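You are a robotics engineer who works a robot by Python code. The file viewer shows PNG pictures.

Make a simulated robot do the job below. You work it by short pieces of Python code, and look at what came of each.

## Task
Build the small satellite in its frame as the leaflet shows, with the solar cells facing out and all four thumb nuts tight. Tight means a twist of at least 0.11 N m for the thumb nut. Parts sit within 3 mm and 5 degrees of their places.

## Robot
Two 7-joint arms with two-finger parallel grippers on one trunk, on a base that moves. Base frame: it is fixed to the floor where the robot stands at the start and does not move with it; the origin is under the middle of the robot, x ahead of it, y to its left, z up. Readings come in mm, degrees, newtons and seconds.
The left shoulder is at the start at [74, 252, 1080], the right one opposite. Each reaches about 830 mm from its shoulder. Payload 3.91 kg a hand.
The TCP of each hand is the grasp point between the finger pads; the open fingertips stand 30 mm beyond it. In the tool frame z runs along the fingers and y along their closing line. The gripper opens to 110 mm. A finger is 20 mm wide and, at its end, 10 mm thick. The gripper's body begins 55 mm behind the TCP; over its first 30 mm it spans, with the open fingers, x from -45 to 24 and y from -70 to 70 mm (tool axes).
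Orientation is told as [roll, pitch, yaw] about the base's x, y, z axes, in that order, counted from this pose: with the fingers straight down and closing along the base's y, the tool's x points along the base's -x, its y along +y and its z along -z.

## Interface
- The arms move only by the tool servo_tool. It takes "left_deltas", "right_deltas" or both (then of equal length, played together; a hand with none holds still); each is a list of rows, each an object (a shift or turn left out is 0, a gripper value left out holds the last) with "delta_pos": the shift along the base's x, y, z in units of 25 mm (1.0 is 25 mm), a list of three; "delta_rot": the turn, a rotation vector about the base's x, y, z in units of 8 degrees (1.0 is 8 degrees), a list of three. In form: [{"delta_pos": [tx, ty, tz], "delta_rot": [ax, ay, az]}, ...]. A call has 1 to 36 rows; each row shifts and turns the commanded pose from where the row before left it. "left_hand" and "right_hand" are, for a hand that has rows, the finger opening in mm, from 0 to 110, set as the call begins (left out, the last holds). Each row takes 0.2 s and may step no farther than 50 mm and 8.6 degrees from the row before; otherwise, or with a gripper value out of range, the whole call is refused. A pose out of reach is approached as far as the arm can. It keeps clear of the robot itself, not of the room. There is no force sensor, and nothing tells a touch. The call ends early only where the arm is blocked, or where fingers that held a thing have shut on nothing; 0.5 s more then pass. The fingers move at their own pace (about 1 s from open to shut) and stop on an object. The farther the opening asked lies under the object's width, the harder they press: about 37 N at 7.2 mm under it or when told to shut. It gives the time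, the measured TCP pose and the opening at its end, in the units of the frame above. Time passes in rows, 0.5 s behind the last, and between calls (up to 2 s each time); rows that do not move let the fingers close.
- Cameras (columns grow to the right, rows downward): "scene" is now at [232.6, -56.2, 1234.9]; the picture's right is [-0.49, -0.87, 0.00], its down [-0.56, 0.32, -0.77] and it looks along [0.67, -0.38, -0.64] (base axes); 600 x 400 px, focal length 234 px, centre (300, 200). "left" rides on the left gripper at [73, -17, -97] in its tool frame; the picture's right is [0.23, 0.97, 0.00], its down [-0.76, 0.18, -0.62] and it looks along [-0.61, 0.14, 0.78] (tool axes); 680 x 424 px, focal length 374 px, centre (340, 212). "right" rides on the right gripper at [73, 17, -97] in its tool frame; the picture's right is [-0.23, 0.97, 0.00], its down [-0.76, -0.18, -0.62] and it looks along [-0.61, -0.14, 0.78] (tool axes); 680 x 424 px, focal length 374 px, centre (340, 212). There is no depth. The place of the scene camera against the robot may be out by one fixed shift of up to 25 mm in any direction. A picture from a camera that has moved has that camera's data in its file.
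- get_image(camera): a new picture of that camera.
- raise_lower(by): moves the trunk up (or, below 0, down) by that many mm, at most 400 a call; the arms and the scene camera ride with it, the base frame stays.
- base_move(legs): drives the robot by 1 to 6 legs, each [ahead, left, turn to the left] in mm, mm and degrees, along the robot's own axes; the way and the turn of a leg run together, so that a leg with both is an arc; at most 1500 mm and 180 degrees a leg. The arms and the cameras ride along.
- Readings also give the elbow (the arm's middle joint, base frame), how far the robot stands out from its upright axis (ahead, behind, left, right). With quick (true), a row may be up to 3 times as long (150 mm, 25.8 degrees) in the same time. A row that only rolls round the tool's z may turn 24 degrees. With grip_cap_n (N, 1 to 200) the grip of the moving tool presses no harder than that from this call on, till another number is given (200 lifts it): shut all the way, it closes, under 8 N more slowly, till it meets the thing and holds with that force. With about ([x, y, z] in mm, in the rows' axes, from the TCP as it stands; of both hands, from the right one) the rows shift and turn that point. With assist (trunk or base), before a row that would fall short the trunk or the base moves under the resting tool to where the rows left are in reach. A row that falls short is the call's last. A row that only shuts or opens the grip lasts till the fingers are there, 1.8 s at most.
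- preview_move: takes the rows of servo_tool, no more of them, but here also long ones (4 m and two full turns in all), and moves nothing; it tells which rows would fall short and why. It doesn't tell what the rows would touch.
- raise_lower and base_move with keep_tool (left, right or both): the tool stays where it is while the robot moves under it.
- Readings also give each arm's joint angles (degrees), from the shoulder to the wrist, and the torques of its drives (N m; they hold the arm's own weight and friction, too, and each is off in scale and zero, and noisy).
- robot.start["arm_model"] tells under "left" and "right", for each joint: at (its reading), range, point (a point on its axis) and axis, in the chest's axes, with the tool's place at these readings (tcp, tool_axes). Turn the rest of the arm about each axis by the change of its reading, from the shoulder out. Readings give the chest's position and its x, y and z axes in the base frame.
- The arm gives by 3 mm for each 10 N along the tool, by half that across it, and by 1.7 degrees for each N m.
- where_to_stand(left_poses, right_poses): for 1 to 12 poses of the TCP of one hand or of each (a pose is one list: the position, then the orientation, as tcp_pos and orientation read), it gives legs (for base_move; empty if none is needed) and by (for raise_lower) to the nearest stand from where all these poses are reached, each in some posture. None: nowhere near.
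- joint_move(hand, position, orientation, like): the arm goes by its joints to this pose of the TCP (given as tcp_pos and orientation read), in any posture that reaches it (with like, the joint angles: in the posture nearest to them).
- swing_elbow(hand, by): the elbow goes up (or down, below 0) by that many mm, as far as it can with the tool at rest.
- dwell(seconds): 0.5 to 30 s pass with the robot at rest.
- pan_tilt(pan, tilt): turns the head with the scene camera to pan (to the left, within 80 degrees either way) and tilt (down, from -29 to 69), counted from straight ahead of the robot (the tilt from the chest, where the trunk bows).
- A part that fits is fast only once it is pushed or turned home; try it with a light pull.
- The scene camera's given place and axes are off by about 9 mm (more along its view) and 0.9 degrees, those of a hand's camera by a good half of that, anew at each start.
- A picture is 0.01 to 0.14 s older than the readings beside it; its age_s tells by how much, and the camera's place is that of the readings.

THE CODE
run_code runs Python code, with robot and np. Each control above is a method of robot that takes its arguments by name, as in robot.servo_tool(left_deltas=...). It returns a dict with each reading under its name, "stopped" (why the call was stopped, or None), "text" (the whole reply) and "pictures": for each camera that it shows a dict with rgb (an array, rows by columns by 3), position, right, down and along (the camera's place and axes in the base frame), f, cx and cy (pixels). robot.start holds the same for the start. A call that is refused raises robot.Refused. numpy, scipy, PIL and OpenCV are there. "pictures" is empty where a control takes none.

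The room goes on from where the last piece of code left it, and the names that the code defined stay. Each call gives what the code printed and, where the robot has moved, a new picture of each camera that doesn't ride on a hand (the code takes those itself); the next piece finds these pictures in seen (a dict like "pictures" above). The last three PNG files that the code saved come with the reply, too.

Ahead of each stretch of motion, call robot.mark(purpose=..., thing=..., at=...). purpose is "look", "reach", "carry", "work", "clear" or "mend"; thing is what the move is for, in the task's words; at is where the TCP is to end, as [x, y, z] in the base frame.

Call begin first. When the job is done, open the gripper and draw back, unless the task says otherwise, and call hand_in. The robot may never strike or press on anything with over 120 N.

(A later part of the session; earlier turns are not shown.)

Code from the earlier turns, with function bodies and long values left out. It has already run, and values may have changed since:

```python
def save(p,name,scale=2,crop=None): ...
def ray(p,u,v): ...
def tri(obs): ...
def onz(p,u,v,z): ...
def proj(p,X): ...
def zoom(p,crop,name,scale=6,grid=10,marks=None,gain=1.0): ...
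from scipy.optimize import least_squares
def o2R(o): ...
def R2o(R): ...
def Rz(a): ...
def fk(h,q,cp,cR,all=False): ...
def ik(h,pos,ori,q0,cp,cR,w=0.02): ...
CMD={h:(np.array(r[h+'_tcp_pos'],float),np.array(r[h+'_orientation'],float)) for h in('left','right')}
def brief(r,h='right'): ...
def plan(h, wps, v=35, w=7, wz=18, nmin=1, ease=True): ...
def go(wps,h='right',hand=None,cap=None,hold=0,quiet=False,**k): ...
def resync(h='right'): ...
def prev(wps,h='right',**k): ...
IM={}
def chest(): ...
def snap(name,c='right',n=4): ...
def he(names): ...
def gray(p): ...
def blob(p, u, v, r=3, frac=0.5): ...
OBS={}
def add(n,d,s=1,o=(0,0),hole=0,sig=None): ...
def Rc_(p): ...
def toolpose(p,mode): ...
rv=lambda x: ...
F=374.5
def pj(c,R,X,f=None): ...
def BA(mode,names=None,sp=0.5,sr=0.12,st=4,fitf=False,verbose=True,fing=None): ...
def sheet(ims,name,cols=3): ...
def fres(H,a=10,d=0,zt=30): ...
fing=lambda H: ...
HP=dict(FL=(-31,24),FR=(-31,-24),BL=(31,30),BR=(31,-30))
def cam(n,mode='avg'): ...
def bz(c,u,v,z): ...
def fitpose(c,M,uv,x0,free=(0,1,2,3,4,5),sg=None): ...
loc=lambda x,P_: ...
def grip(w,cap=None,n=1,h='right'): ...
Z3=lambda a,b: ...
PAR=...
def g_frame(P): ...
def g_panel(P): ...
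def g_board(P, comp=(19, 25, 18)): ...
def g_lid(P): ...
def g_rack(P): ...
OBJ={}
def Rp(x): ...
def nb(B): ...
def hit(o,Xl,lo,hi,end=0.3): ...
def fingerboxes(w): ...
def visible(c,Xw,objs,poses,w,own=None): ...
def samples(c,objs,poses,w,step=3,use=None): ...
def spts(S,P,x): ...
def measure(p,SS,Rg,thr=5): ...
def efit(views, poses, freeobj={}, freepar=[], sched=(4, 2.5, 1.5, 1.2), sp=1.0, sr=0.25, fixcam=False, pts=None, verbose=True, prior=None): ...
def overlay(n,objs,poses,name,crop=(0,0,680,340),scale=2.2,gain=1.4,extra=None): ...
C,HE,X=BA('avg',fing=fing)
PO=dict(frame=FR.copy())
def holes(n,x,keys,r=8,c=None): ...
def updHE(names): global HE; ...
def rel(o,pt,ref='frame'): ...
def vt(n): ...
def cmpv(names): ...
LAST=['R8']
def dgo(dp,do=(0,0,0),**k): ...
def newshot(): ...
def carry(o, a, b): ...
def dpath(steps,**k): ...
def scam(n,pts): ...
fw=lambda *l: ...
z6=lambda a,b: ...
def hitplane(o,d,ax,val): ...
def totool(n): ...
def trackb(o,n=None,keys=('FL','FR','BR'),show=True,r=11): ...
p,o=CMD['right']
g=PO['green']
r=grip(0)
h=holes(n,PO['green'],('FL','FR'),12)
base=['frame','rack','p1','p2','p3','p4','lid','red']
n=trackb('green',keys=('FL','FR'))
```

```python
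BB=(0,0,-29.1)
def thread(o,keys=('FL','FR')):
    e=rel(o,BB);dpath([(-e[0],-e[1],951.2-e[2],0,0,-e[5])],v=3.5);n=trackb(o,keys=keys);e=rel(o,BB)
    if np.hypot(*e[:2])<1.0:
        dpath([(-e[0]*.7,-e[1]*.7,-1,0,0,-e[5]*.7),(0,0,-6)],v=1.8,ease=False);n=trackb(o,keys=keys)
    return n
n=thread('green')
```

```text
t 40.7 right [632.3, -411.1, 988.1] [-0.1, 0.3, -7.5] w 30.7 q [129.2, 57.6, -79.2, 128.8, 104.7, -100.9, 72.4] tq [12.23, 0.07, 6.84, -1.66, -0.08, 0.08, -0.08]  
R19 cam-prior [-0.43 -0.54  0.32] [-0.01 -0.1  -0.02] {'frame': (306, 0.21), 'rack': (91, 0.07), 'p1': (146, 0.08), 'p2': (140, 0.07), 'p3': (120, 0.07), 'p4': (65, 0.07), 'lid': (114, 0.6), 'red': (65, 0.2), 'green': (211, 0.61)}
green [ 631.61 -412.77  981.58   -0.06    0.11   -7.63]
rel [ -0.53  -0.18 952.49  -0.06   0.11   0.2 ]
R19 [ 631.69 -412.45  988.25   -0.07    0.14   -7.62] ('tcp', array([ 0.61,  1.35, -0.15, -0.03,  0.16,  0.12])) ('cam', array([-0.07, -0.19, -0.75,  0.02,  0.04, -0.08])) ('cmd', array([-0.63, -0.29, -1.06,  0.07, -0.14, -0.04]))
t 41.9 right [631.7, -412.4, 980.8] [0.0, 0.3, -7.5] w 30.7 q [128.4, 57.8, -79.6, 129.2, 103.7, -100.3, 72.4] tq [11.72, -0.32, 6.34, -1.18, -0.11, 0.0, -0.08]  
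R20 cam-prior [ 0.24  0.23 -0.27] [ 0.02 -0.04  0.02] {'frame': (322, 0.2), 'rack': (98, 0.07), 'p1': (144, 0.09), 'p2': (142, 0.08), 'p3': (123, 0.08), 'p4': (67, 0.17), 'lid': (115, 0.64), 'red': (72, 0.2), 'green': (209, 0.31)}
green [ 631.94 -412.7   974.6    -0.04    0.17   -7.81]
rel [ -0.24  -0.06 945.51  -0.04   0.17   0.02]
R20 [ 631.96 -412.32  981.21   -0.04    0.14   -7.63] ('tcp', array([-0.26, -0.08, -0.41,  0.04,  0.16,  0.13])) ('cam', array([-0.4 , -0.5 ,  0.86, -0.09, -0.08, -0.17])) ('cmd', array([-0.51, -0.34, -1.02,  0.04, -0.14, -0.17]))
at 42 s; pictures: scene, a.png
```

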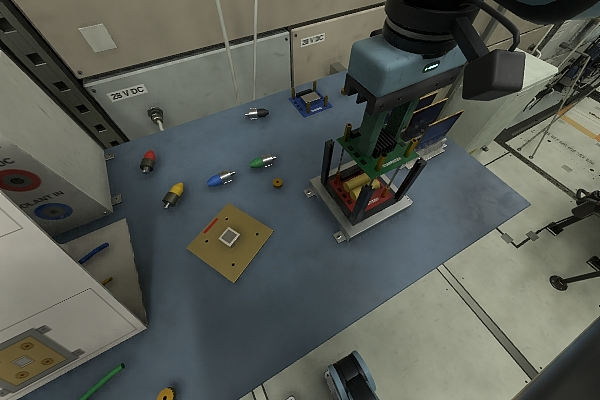

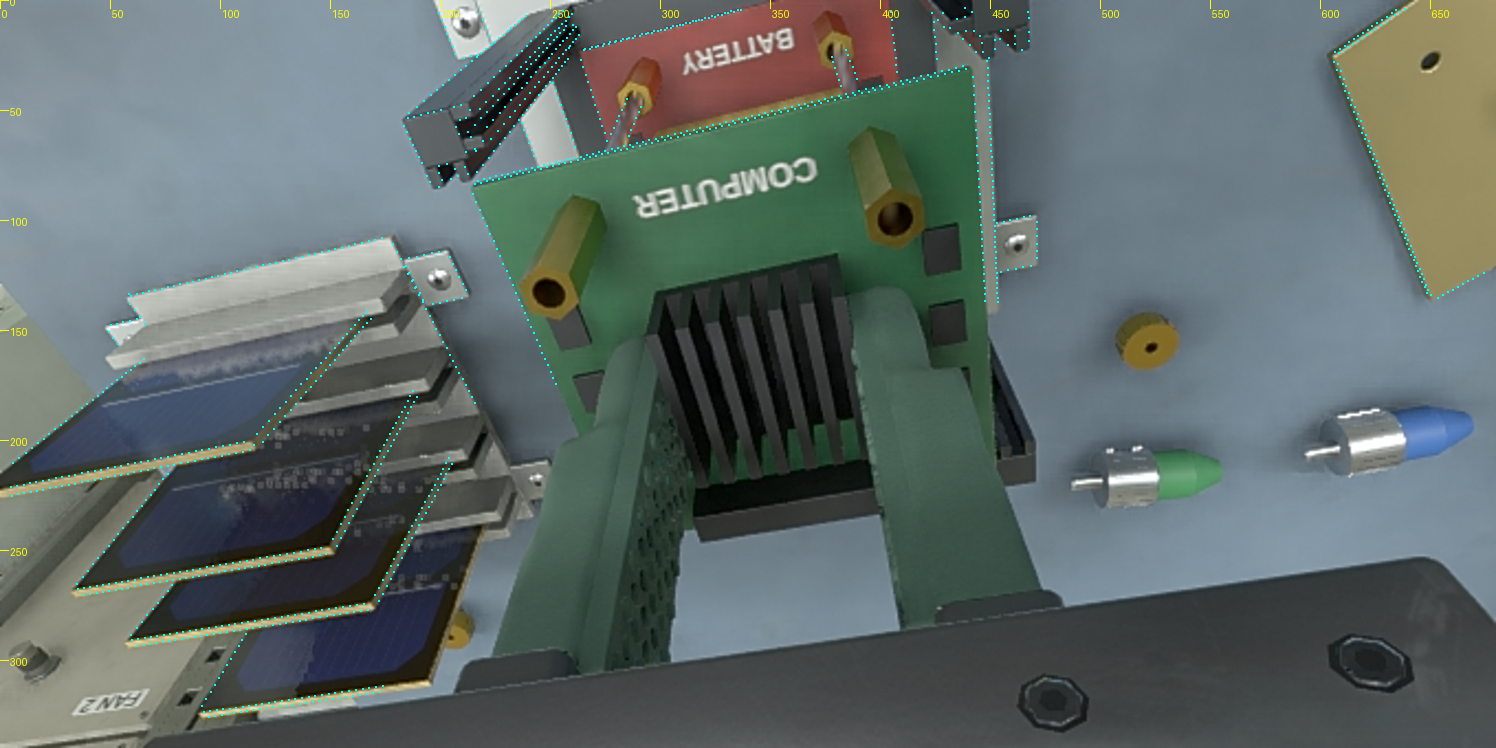

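```python
dpath([(0.35,0,-30)],v=7);n=trackb('green',keys=(),show=False)
assert abs(vt(n)[2]-CMD['right'][0][2])<2.3
e=rel('green',BB)
dpath([(-e[0]*.5,-e[1]*.5,872.9-2-e[2])],v=6.5);n=trackb('green',keys=())
```

```text
t 43.3 right [631.9, -412.3, 950.9] [0.0, 0.2, -7.5] w 30.7 q [125.5, 58.6, -83.1, 130.8, 99.0, -96.6, 72.1] tq [11.47, 0.17, 6.74, -0.88, 0.01, 0.04, -0.05]  
R21 cam-prior [ 0.15 -0.31  0.12] [ 0.01 -0.06 -0.06] {'frame': (440, 0.21), 'rack': (113, 0.06), 'p1': (126, 0.16), 'p2': (159, 0.09), 'p3': (140, 0.17), 'p4': (1, 0.43), 'lid': (111, 0.86), 'red': (104, 0.3), 'green': (209, 0.36)}
green [ 631.97 -412.57  944.7    -0.03    0.15   -7.75]
slip [ 0.07  0.02 -0.11]
rel [ -0.25   0.06 915.72  -0.01   0.09   0.03]
R21 [ 631.92 -412.21  951.43   -0.01    0.06   -7.62] ('tcp', array([-0.02, -0.09, -0.53,  0.01,  0.14,  0.12])) ('cam', array([-0.43,  0.8 ,  0.15, -0.05, -0.03, -0.01])) ('cmd', array([-0.12, -0.49, -1.24,  0.01, -0.06, -0.18]))
t 44.9 right [631.9, -412.7, 907.8] [-0.1, 0.3, -7.5] w 30.7 q [120.2, 59.1, -85.8, 131.5, 92.2, -93.1, 71.9] tq [9.61, 0.39, 5.14, 0.34, 0.04, 0.35, -0.03]  
R22 cam-prior [-0.11  0.15  0.75] [ 0.02 -0.08 -0.07] {'frame': (975, 0.28), 'rack': (79, 0.19), 'p1': (98, 0.22), 'p2': (59, 0.09), 'p3': (30, 0.17), 'red': (135, 0.48), 'green': (200, 0.15)}
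green [ 632.34 -412.75  902.13   -0.09    0.31   -7.75]
slip [0.17 0.13 0.11]
rel [ -0.03  -0.21 872.93  -0.06   0.24   0.01]
R22 [ 632.2  -412.49  908.64   -0.06    0.21   -7.63] ('tcp', array([-0.3 , -0.21, -0.84, -0.04,  0.09,  0.13])) ('cam', array([ 0.31,  0.02, -0.85, -0.03,  0.06,  0.02])) ('cmd', array([-0.28, -0.26, -3.26,  0.06, -0.21, -0.17]))
at 45 s; pictures: scene, a.png
```

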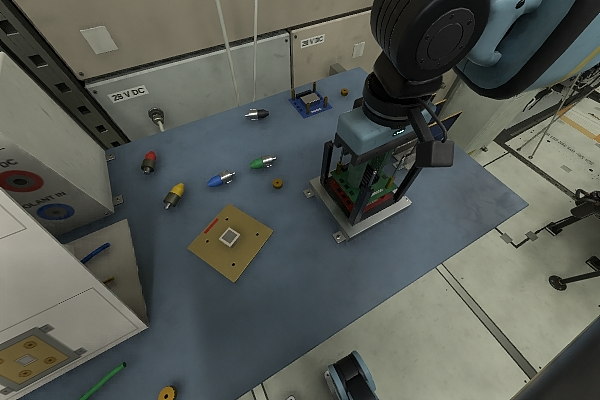

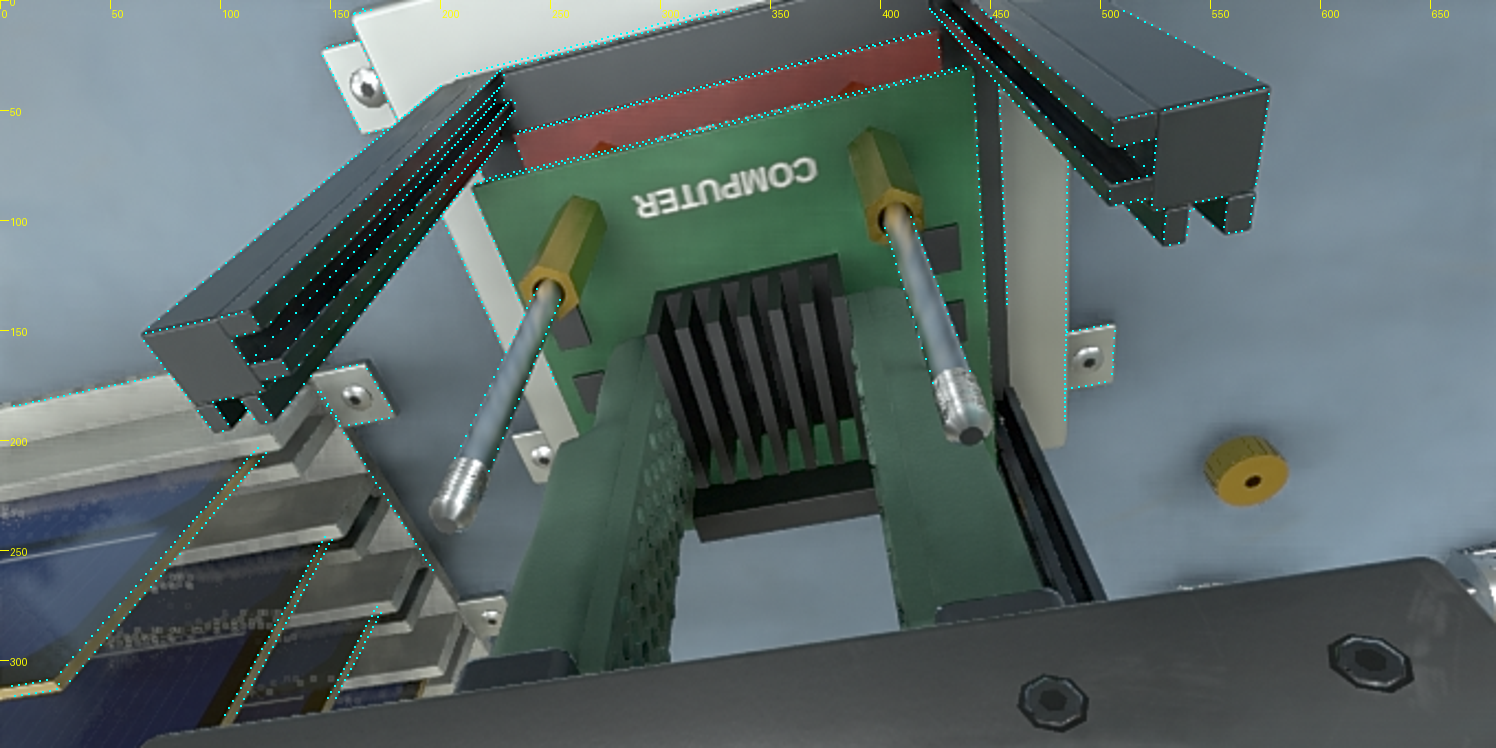

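```python
obs=[(n,k) for (n,k) in OBS if k in('bFL','bFR','bBL','bBR')]
s=least_squares(lambda x:np.concatenate([pj(*C[n],np.r_[x[:2],846.8]+Rz(x[2])@np.r_[HP[k[1:]],0])-OBS[(n,k)][:2] for n,k in obs]),[900,-510,-8],loss='soft_l1');print(s.x,s.fun.round(1))
PO['blue']=np.r_[s.x[:2],846.8,0,0,s.x[2]];b=PO['blue']
base+=['green']
robot.mark(purpose='clear',thing='green board',at=[632,-412.7,990])
p,o=CMD['right']
go([(p+[0,0,2.5],o)],hand=56,nmin=2)
robot.mark(purpose='reach',thing='blue board',at=[b[0],b[1],852])
go([(p+[0,0,70],o),([650,-419,1003],o),([760,-460,995],o),([b[0]-12,b[1]+4,925],[0,0,b[5]]),([b[0],b[1],893],[0,0,b[5]])],v=30,hand=62)
n=newshot();C[n]=cam(n);h=holes(n,PO['blue'],('FL','FR','BR'),10)
efit({n:['blue']},PO,dict(blue=(0,1,2,5)),fixcam=True,pts=[(n,'blue',(*HP[k],0),h[k]) for k in h]);cmpv([n]);overlay(n,['blue'],PO,'b.png');LAST[0]=n
```

```text
[ 898.4184447  -511.46022315   -7.21621095] [ 0.2 -0.5 -0.  -0.4 -0.4 -0.2  0.5  1.3  0.1 -0.   0.1 -0.3 -0.1  0.9 -0.1 -0.1]
t 45.6 right [631.9, -412.8, 907.6] [-0.1, 0.4, -7.5] w 55.7 q [120.1, 59.1, -85.7, 131.6, 92.2, -93.1, 71.9] tq [12.26, 0.04, 6.71, -0.69, 0.08, -0.06, -0.14]  
t 48.9 right [898.7, -511.4, 893.8] [-0.1, 0.1, -7.2] w 62.1 q [120.1, 30.7, -87.0, 54.7, 87.9, -91.6, 23.0] tq [20.85, 1.32, 6.15, 0.3, -0.08, 0.08, -0.09]  
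R23 cam-prior [0. 0. 0.] [0. 0. 0.] {'blue': (209, 0.17)}
blue [ 897.86 -511.5   846.88    0.      0.     -7.72]
R23 [ 898.22 -511.14  893.42   -0.08    0.08   -7.21] ('tcp', array([ 0.48, -0.26,  0.38, -0.02,  0.02,  0.01])) ('cam', array([-0.48,  0.26, -0.38,  0.02, -0.02, -0.01])) ('cmd', array([ 0.19, -0.32, -0.42,  0.08, -0.08, -0.01]))
at 49 s; pictures: scene, b.png
```

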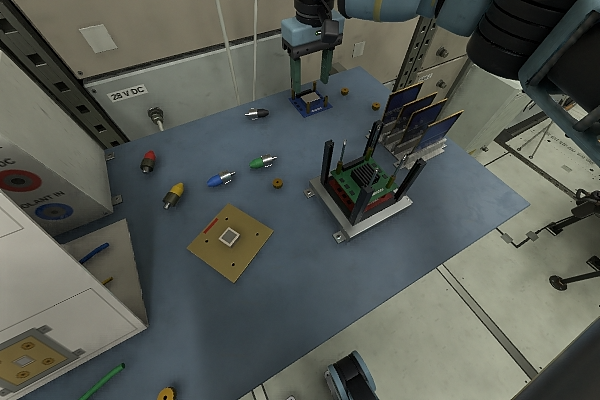

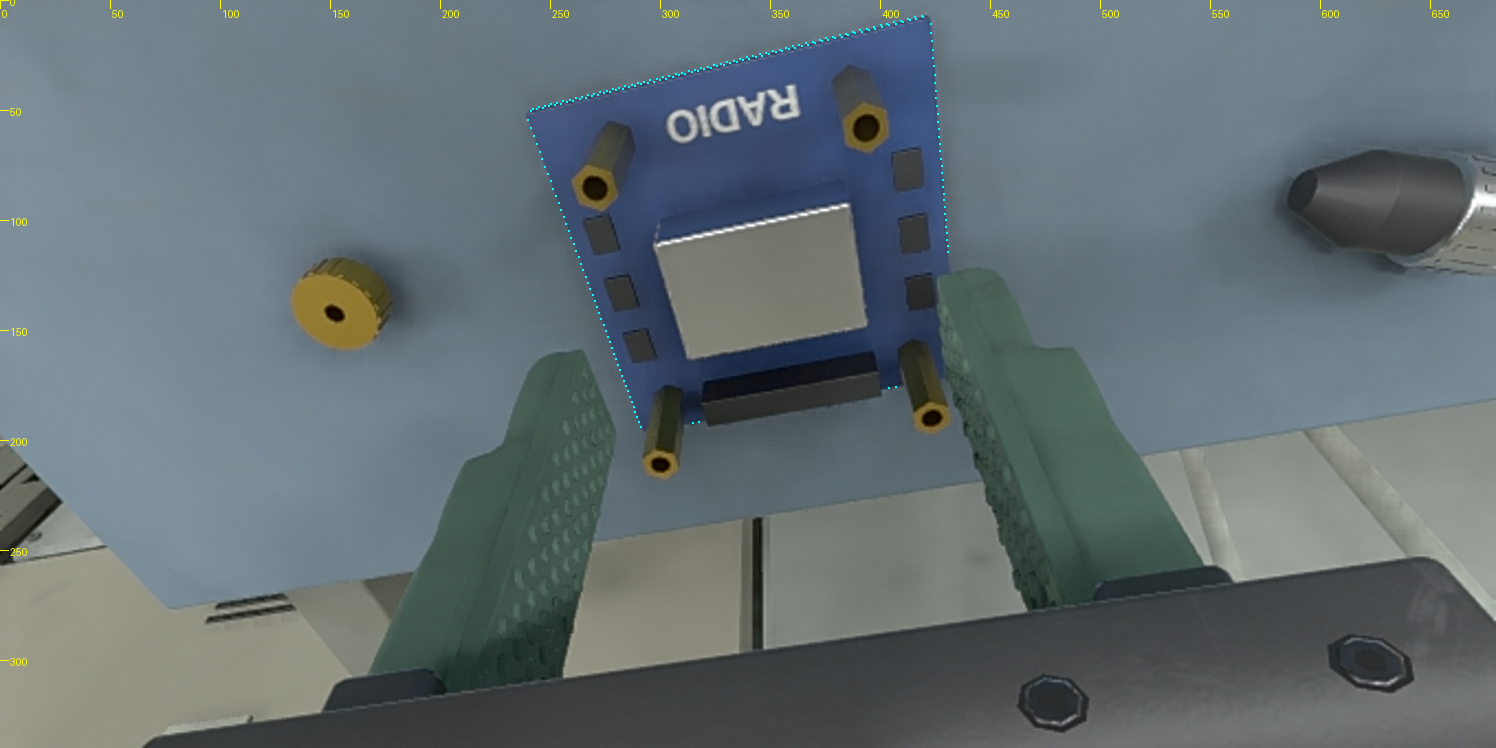

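```python
g=PO['blue'];n='R23'
for hh in(10,12,14):print(hh,[loc(g,bz(C[n],u/2.2,v/2.2,g[2]-27.5+hh))[:2] for u,v in[(654,243),(850,203),(867,326),(688,359)]])
NUT={'nut3':bz(C[n],*blob(IM[n],335/2.2,313/2.2,8)[:2],830)};print(NUT)
go([([898.1,-511.5,851.5],[0,0,-7.7])],v=11)
r=grip(0)
n=newshot();C[n]=cam(n);h=holes(n,PO['blue'],('FL','FR'),12)
efit({n:['blue']},PO,dict(blue=(0,1,2,5)),fixcam=True,pts=[(n,'blue',(*HP[k],0),h[k]) for k in h]);cmpv([n]);overlay(n,['blue'],PO,'b.png');LAST[0]=n
assert 36<r['right_width']<44
robot.mark(purpose='carry',thing='blue board',at=[632.2,-412.6,937])
go([([896,-510.5,895],[0,0,-7.7]),([790,-465,995],[0,0,-7.7]),([660,-420,1006],[0,0,-7.7]),([631.6,-412.7,994],[0,0,-7.8])],v=28)
n=trackb('blue',keys=('FL','FR'))
```

```text
10 [array([-12.3, -20.5]), array([-12.1,  20.1]), array([16. , 19.9]), array([ 15.8, -20.8])]
12 [array([-13.1, -20.1]), array([-12.8,  20. ]), array([14.9, 19.8]), array([ 14.7, -20.4])]
14 [array([-13.8, -19.6]), array([-13.6,  20. ]), array([13.7, 19.7]), array([ 13.6, -19.9])]
{'nut3': array([ 873.69883245, -602.34805456,  830.        ])}
t 50.2 right [896.8, -511.2, 851.9] [0.1, 0.0, -7.8] w 62.1 q [116.1, 30.6, -86.9, 54.5, 86.2, -88.0, 23.5] tq [20.21, 0.98, 6.05, 0.69, 0.02, 0.04, -0.04]  
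t 51.3 right [896.8, -511.2, 852.0] [0.1, 0.0, -7.8] w 38.6 q [116.1, 30.6, -86.9, 54.6, 86.1, -88.0, 23.5] tq [20.71, 1.19, 6.19, 0.69, -0.14, 0.08, -0.05]  
R24 cam-prior [0. 0. 0.] [0. 0. 0.] {'blue': (213, 0.14)}
blue [ 898.21 -511.9   846.2     0.      0.     -7.84]
R24 [ 897.86 -511.56  852.02    0.04   -0.05   -7.82] ('tcp', array([-1.06,  0.36, -0.02,  0.06,  0.05,  0.02])) ('cam', array([ 1.06, -0.36,  0.02, -0.06, -0.05, -0.02])) ('cmd', array([ 0.24,  0.06, -0.52, -0.04,  0.05,  0.12]))
t 54.6 right [631.7, -412.8, 995.1] [0.0, 0.0, -7.8] w 38.6 q [130.2, 57.6, -79.1, 128.5, 105.5, -101.3, 72.5] tq [12.22, -1.31, 6.68, -2.25, 0.03, -0.08, -0.05]  
R25 cam-prior [ 0.2   0.25 -0.15] [ 0.01 -0.01 -0.02] {'frame': (235, 0.18), 'rack': (85, 0.07), 'p1': (148, 0.08), 'p2': (132, 0.07), 'p3': (117, 0.07), 'p4': (55, 0.06), 'lid': (107, 0.58), 'red': (36, 0.19), 'green': (80, 0.57), 'blue': (211, 0.38)}
blue [ 632.1  -413.28  989.54   -0.1    -0.06   -7.89]
rel [  0.11  -0.64 960.46  -0.1   -0.06  -0.06]
R25 [ 631.84 -412.95  995.19    0.     -0.08   -7.86] ('tcp', array([-0.14,  0.15, -0.09, -0.  ,  0.08,  0.06])) ('cam', array([-0.26, -0.61,  0.38, -0.02, -0.06, -0.02])) ('cmd', array([-0.24,  0.25, -1.19, -0.  ,  0.08,  0.06]))
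at 55 s; pictures: scene, b.png, a.png
```

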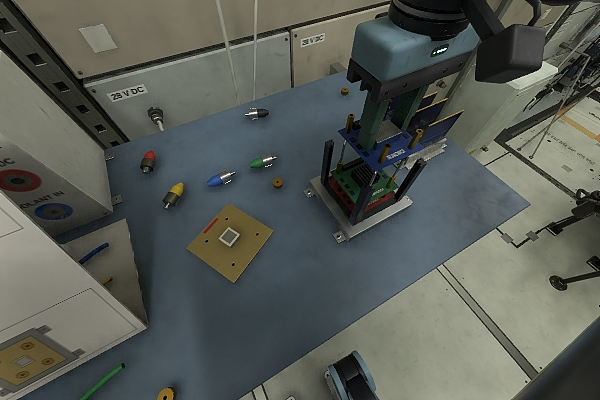

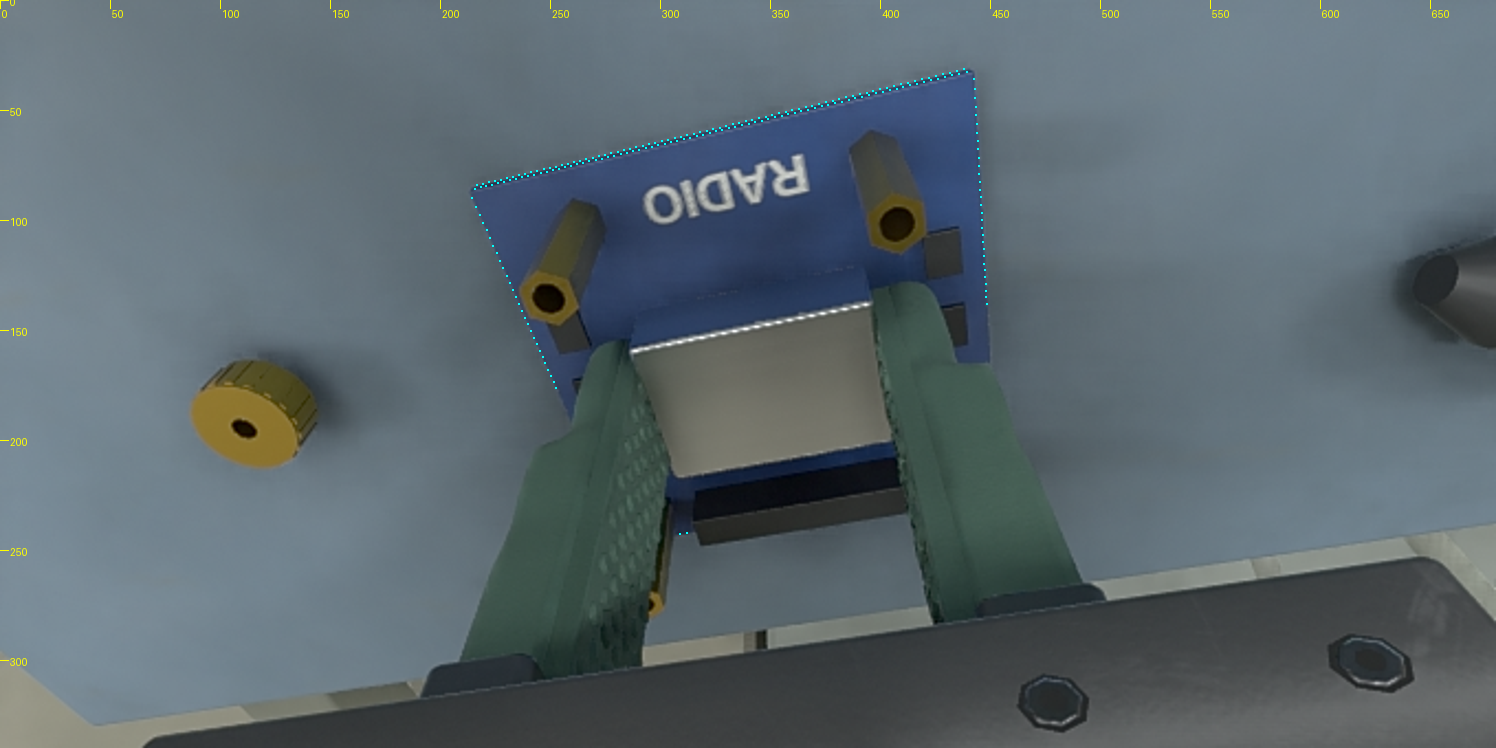

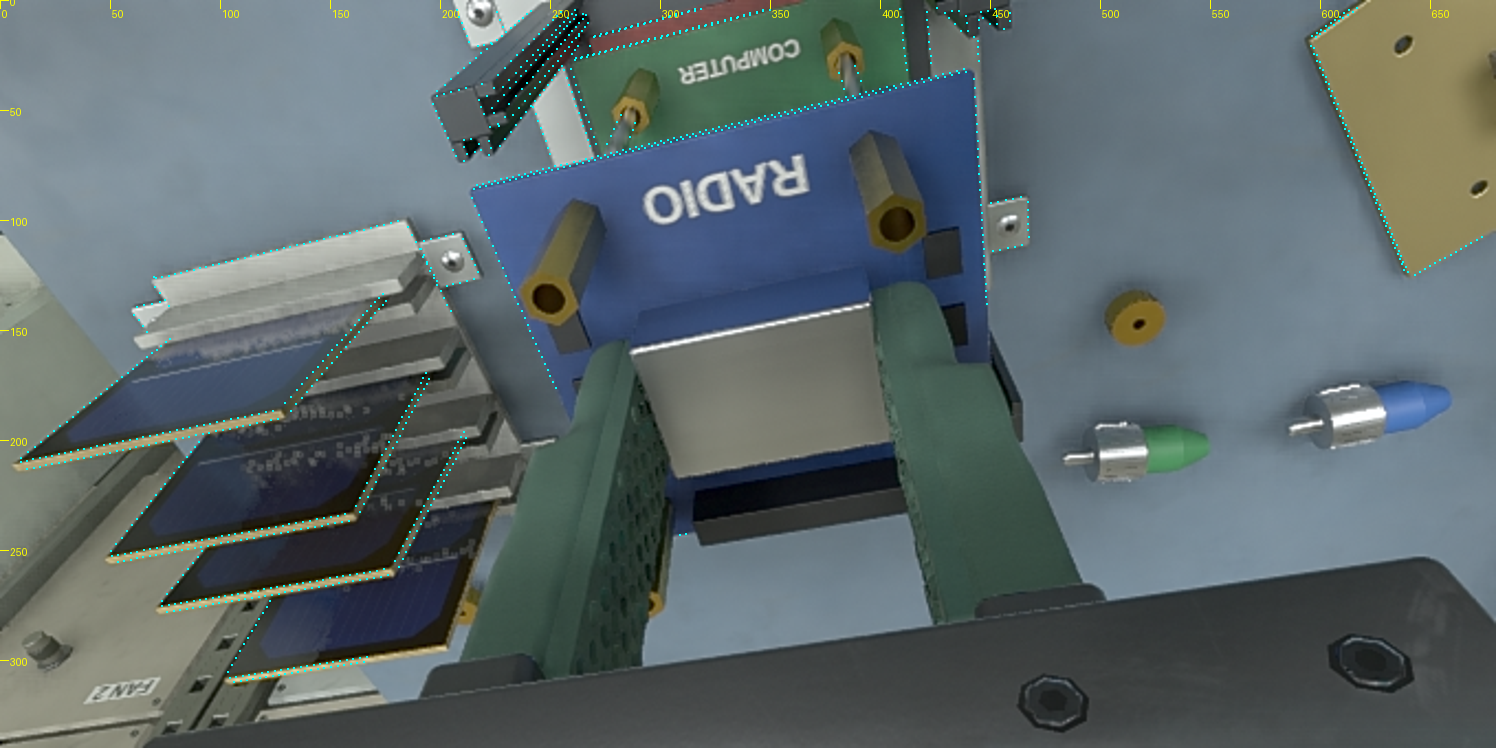

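```python
OBJ['blue']=lambda P:g_board(P,(14.5,20.5,14.5))
n=thread('blue');e=rel('blue',BB)
assert e[2]<946 and abs(vt(n)[2]-CMD['right'][0][2])<2.3 and abs(e[3:]).max()<1
dpath([(-e[0]*.5,-e[1]*.5,902.1-2-e[2])],v=6.5);n=trackb('blue',keys=())
```

```text
t 55.5 right [631.1, -411.7, 985.0] [0.0, 0.0, -7.9] w 38.6 q [129.0, 57.6, -79.7, 129.1, 104.2, -100.3, 72.7] tq [12.25, -0.02, 6.46, -1.57, -0.01, 0.06, -0.12]  
R26 cam-prior [-0.12 -0.03  0.28] [-0.02 -0.02  0.04] {'frame': (294, 0.19), 'rack': (96, 0.08), 'p1': (145, 0.08), 'p2': (137, 0.06), 'p3': (122, 0.08), 'p4': (57, 0.08), 'lid': (113, 0.65), 'red': (49, 0.19), 'green': (92, 0.44), 'blue': (209, 0.37)}
blue [ 632.07 -411.82  979.44   -0.1    -0.04   -7.82]
rel [ -0.13   0.81 950.35  -0.1   -0.04   0.01]
R26 [ 631.8  -411.49  985.1    -0.     -0.06   -7.8 ] ('tcp', array([-0.7 , -0.21, -0.1 ,  0.  ,  0.06, -0.1 ])) ('cam', array([ 0.85,  0.24, -0.5 ,  0.03, -0.02,  0.02])) ('cmd', array([-0.23, -0.57, -0.34,  0.  ,  0.06,  0.06]))
t 56.6 right [630.7, -412.4, 977.8] [0.0, 0.0, -7.9] w 38.6 q [128.2, 58.0, -80.1, 129.5, 103.1, -99.8, 72.5] tq [12.12, 0.07, 6.75, -1.49, -0.04, 0.02, -0.06]  
R27 cam-prior [ 0.39 -0.32  0.15] [-0.03 -0.01  0.06] {'frame': (310, 0.19), 'rack': (102, 0.07), 'p1': (143, 0.08), 'p2': (146, 0.07), 'p3': (125, 0.07), 'p4': (32, 0.06), 'lid': (110, 0.74), 'red': (53, 0.2), 'green': (100, 0.44), 'blue': (210, 0.26)}
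blue [ 632.2  -413.11  972.58   -0.13   -0.11   -7.83]
rel [  0.21  -0.47 943.49  -0.13  -0.11   0.01]
R27 [ 631.93 -412.77  978.22   -0.04   -0.08   -7.81] ('tcp', array([-1.23,  0.37, -0.42,  0.04,  0.08, -0.09])) ('cam', array([ 0.37,  0.22,  0.07,  0.01, -0.06, -0.03])) ('cmd', array([-0.34,  0.14, -0.46,  0.04,  0.08,  0.07]))
t 58.2 right [632.6, -413.0, 936.5] [0.0, 0.0, -7.9] w 38.6 q [123.0, 58.8, -82.5, 131.3, 96.7, -96.1, 72.4] tq [10.24, 0.62, 5.42, -1.08, 0.02, -0.03, -0.1]  
R28 cam-prior [-0.33  0.25  0.35] [ 0.01 -0.    0.03] {'frame': (543, 0.28), 'rack': (109, 0.06), 'p1': (115, 0.17), 'p2': (146, 0.07), 'p3': (54, 0.18), 'lid': (49, 0.73), 'red': (108, 0.32), 'green': (132, 0.44), 'blue': (197, 0.4)}
blue [ 632.42 -412.68  930.83   -0.11   -0.11   -7.85]
slip [-0.08  0.   -0.03]
rel [  0.45   0.01 901.78  -0.1   -0.11   0.01]
R28 [ 632.23 -412.34  936.51   -0.01   -0.09   -7.81] ('tcp', array([ 0.37, -0.66, -0.01,  0.01,  0.09, -0.09])) ('cam', array([ 0.26,  0.06, -0.68, -0.03, -0.09,  0.04])) ('cmd', array([-0.71, -0.04, -2.13,  0.01,  0.09,  0.06]))
at 58 s; pictures: scene, a.png
```

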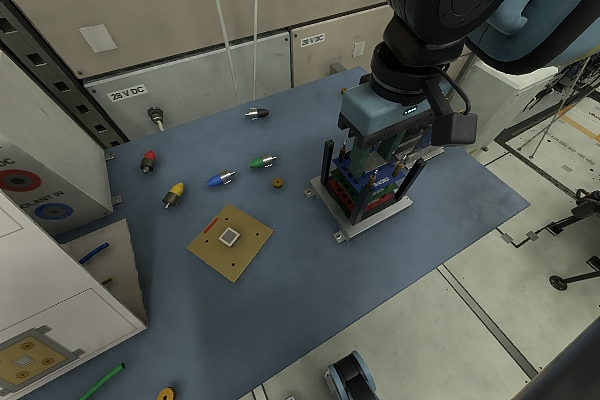

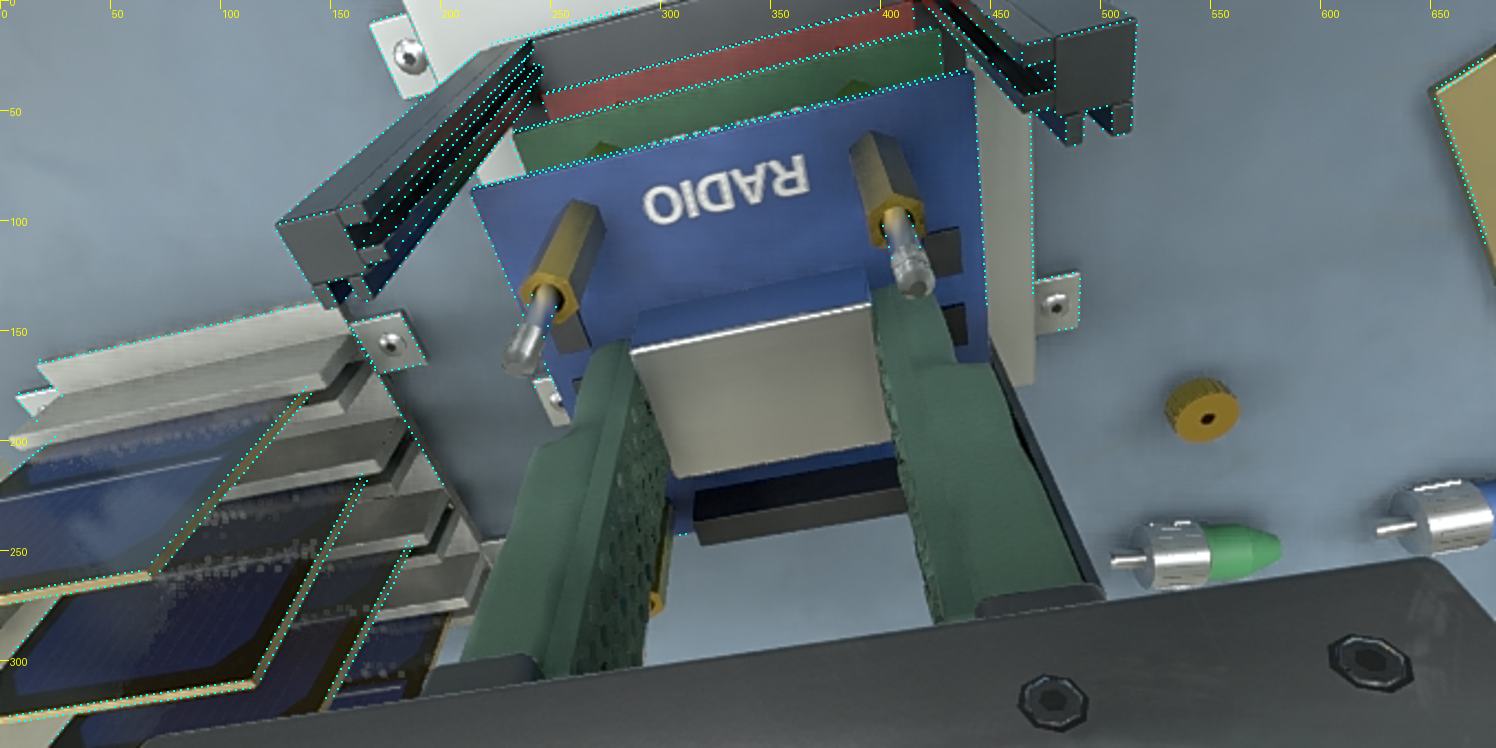

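```python
base+=['blue']
rw=lambda *l:PO['rack'][:3]+Rp(PO['rack'])@np.array(l,float)
YF=PO['frame'][5]
p,o=CMD['right']
W=[(p+[0,0,58],o),([660,-480,1003],[0,0,-40]),(rw(43,14,985),[0,0,-90]),(rw(45,10,958),[0,0,YF-90])]
x=prev(W+[(rw(45,10,928),None),(rw(45,10,1045),None),(fw(-10,-46.6,1055),[0,0,YF]),(fw(-10,-46.6,948),None)])
assert 'every row' in x['text']
robot.mark(purpose='clear',thing='blue board',at=(p+[0,0,30]).tolist())
go([(p+[0,0,2],o)],hand=50,nmin=2)
go([(p+[0,0,22],o)],v=12)
robot.mark(purpose='reach',thing='solar panel',at=rw(45,10,928).tolist())
go(W,v=25,hand=16)
n=newshot();C[n]=cam(n)
efit({n:base},PO,sched=(6,4,2.5,1.5,1.2),sp=1.5,sr=.15);cmpv([n]);overlay(n,base,PO,'a.png');LAST[0]=n
zoom(snap('S10','scene'),(320,0,520,200),'b.png',5,gain=1.5)
```

```text
36 rows: every row is in reach
t 58.7 right [632.5, -413.0, 936.4] [0.0, 0.0, -7.9] w 49.9 q [123.0, 58.8, -82.5, 131.2, 96.7, -96.2, 72.4] tq [12.53, -0.49, 6.76, -0.81, 0.08, -0.14, -0.1]  
t 59.8 right [630.9, -412.4, 956.6] [0.0, 0.0, -7.9] w 49.7 q [126.4, 58.5, -82.1, 130.5, 100.1, -97.6, 72.5] tq [12.08, -0.18, 6.47, -1.14, -0.05, -0.02, -0.09]  
t 63.7 right [718.0, -591.4, 957.8] [0.1, 0.2, -97.9] w 15.9 q [126.5, 66.7, -85.1, 99.9, 93.8, -99.1, 123.3] tq [12.44, -0.18, 8.03, -0.5, -0.01, 0.03, -0.12]  
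R29 cam-prior [-0.23  0.64  0.55] [-0.   -0.63  0.1 ] {'rack': (85, 0.19), 'p1': (182, 0.29), 'p2': (108, 0.2), 'p3': (81, 0.32), 'p4': (100, 0.39)}
R29 [ 719.55 -590.26  958.33    0.65    0.18  -97.81] ('tcp', array([-1.55, -1.14, -0.53, -0.55,  0.02, -0.09])) ('cam', array([-0.38, -0.06, -0.02, -0.69, -0.19, -0.11])) ('cmd', array([-0.64, -1.02, -0.33, -0.65, -0.18, -0.02]))
at 64 s; pictures: scene, a.png, b.png
```

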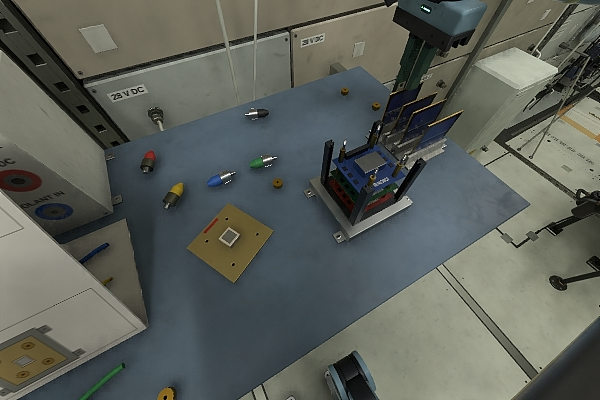

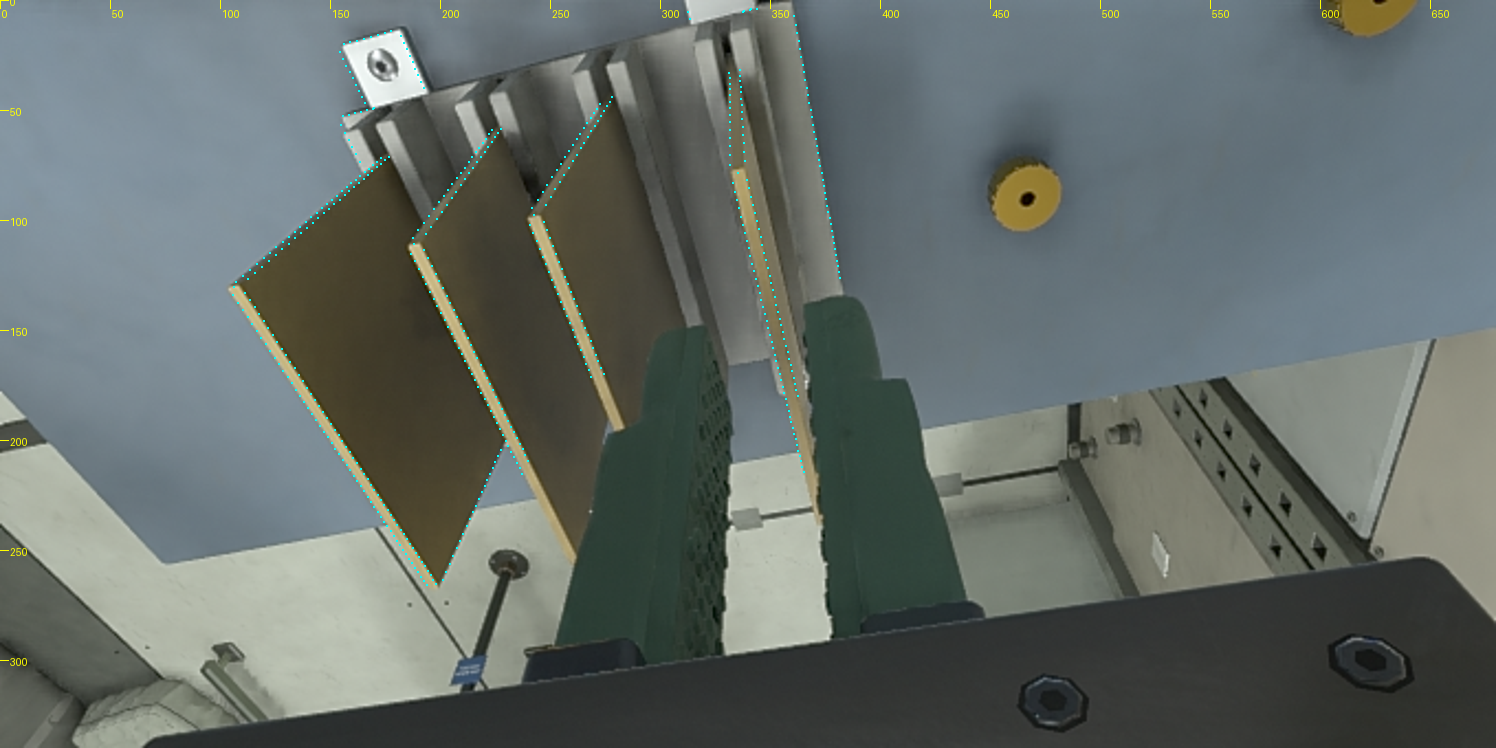

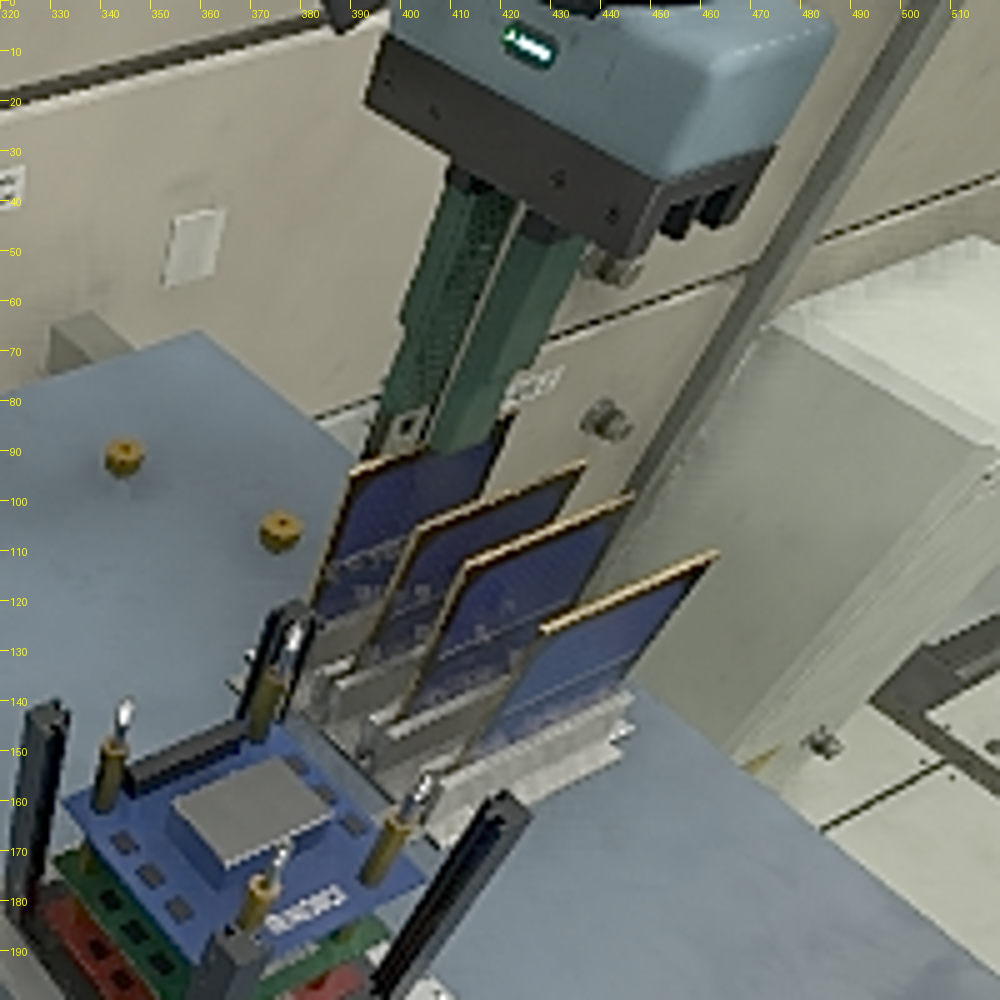

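```python
PAR.update(kp=15.,ks=1.4,kw_=5.4,kl=47.,kwz=842.)
def g_rack(P):
    B=[(-P['kx'],-P['ky'],P['zt'],P['kx'],P['ky'],P['kz'])]+[(a*P['kf0'],b*P['ky'],P['zt'],a*P['kf1'],b*P['kf2'],P['zf']) for a in(-1,1) for b in(-1,1)]
    B+=[(i*P['kp']+s*P['ks'],-P['kl'],P['kz'],i*P['kp']+s*P['kw_'],P['kl'],P['kwz']) for i in(-3,-1,1,3) for s in(-1,1)]
    return B,[],[]
def tric(obs):
    return tri([(dict(position=C[n][0],right=C[n][1][:,0],down=C[n][1][:,1],along=C[n][1][:,2],f=F,cx=340,cy=212),u,v) for n,u,v in obs])
a=tric([('R8',898/5,80+233/5),('R28',316/2.2,367/2.2),('R29',343/2.2,133/2.2)]);print(a,loc(PO['rack'],a[0]))
a=tric([('R8',994/5,80+408/5),('R28',390/2.2,472/2.2),('R29',455/2.2,104/2.2)]);print(a,loc(PO['rack'],a[0]))
PAR['kwz']=a[0][2];PAR['kl']=loc(PO['rack'],a[0])[1];OBJ['rack']=g_rack;PO['p4'][4]=2.2;PAR['ph']=93.3
b0=['frame','rack','p1','p2','p3','p4']
V={'R2':b0,'R3':b0,'R15':b0+['red'],'R28':base,'R29':b0,'R4':b0,'R16':b0,'R22':b0+['red','green']}
efit(V,PO,dict(rack=(0,1,5),**{'p%d'%i:(0,1,2,4,5) for i in(1,2,3,4)}),['kx','ky','kz','kf0','kf1','kf2','pt','pw','kp','ks','kw_','kl','kwz'],sched=(3,2,1.5,1.2),sp=.6,sr=.05)
for i in range(1,5):print(rel('p%d'%i,(0,0,0),'rack'))
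cmpv(['R29']);print(loc(PO['rack'],vt('R29')[:3]));overlay('R29',base,PO,'a.png',(90,0,400,280),4.5)
```

```text
(array([ 627.9, -539.2,  843.9]), [0.9, 1.1, 0.5]) [-52.2  49.3 843.9]
(array([ 659.8, -541.5,  846.8]), [2.5, 3.2, 1.1]) [-20.3  51.3 846.8]
R2 cam-prior [ 0.13 -0.24  1.03] [ 0.01  0.03 -0.05] {'frame': (921, 0.19), 'rack': (303, 0.16), 'p1': (69, 0.1), 'p2': (41, 0.09), 'p3': (55, 0.17), 'p4': (71, 0.68)}
R3 cam-prior [ 0.16 -0.24  0.52] [-0.    0.05  0.01] {'frame': (1056, 0.19), 'rack': (278, 0.16), 'p1': (135, 0.07), 'p2': (47, 0.07), 'p3': (8, 0.05)}
R15 cam-prior [-0.59  0.88  0.94] [-0.01  0.    0.02] {'frame': (781, 0.2), 'rack': (346, 0.16), 'p1': (149, 0.07), 'p2': (140, 0.08), 'p3': (60, 0.07), 'p4': (24, 0.29), 'red': (113, 0.08)}
R28 cam-prior [-0.32  0.28  0.37] [-0.01  0.    0.03] {'frame': (544, 0.28), 'rack': (434, 0.17), 'p1': (116, 0.09), 'p2': (144, 0.17), 'p3': (53, 0.08), 'lid': (47, 0.61), 'red': (108, 0.33), 'green': (132, 0.44), 'blue': (196, 0.32)}
R29 cam-prior [2.51 0.46 1.05] [ 0.01 -0.01 -0.09] {'rack': (538, 0.19), 'p1': (182, 0.08), 'p2': (108, 0.07), 'p3': (82, 0.15), 'p4': (104, 0.33)}
R4 cam-prior [ 0.49 -0.48 -0.31] [ 0.01 -0.02 -0.03] {'frame': (51, 0.06), 'rack': (104, 0.2), 'p4': (8, 0.19)}
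R16 cam-prior [-0.39  1.13  1.17] [-0.05 -0.12  0.09] {'rack': (285, 0.26), 'p3': (10, 0.06), 'p4': (45, 0.17)}
R22 cam-prior [-0.08  0.16  0.74] [ 0.01 -0.06 -0.07] {'frame': (975, 0.29), 'rack': (416, 0.17), 'p1': (97, 0.17), 'p2': (59, 0.07), 'p3': (29, 0.07), 'red': (135, 0.47), 'green': (196, 0.46)}
rack [ 672.95 -594.96    0.      0.      0.     -7.84]
p1 [ 624.9  -588.41  915.62    0.     -2.18   -7.81]
p2 [ 661.51 -593.42  915.59    0.      2.18   -7.79]
p3 [ 684.45 -596.63  915.46    0.     -2.14   -7.76]
p4 [ 720.87 -602.31  913.53    0.      2.03   -7.86]
{'kx': 62.63, 'ky': 49.86, 'kz': 822.9, 'kf0': 36.61, 'kf1': 53.88, 'kf2': 65.62, 'pt': 1.22, 'pw': 41.36, 'kp': 15.06, 'ks': 2.17, 'kw_': 6.76, 'kl': 49.62, 'kwz': 845.24}
[-48.49  -0.06 915.62  -0.    -2.18   0.03]
[-11.54  -0.03 915.59  -0.     2.18   0.04]
[ 11.62  -0.09 915.46   0.    -2.14   0.07]
[ 48.47  -0.75 913.53   0.     2.03  -0.02]
R29 [ 721.01 -590.35  959.09    0.04    0.11  -98.  ] ('tcp', array([-3.01, -1.05, -1.29,  0.06,  0.09,  0.1 ])) ('cam', array([-1.84,  0.03, -0.78, -0.08, -0.11,  0.08])) ('cmd', array([-2.1 , -0.94, -1.09, -0.04, -0.11,  0.16]))
[ 47.   11.1 959.1]
at 64 s; pictures: a.png
```

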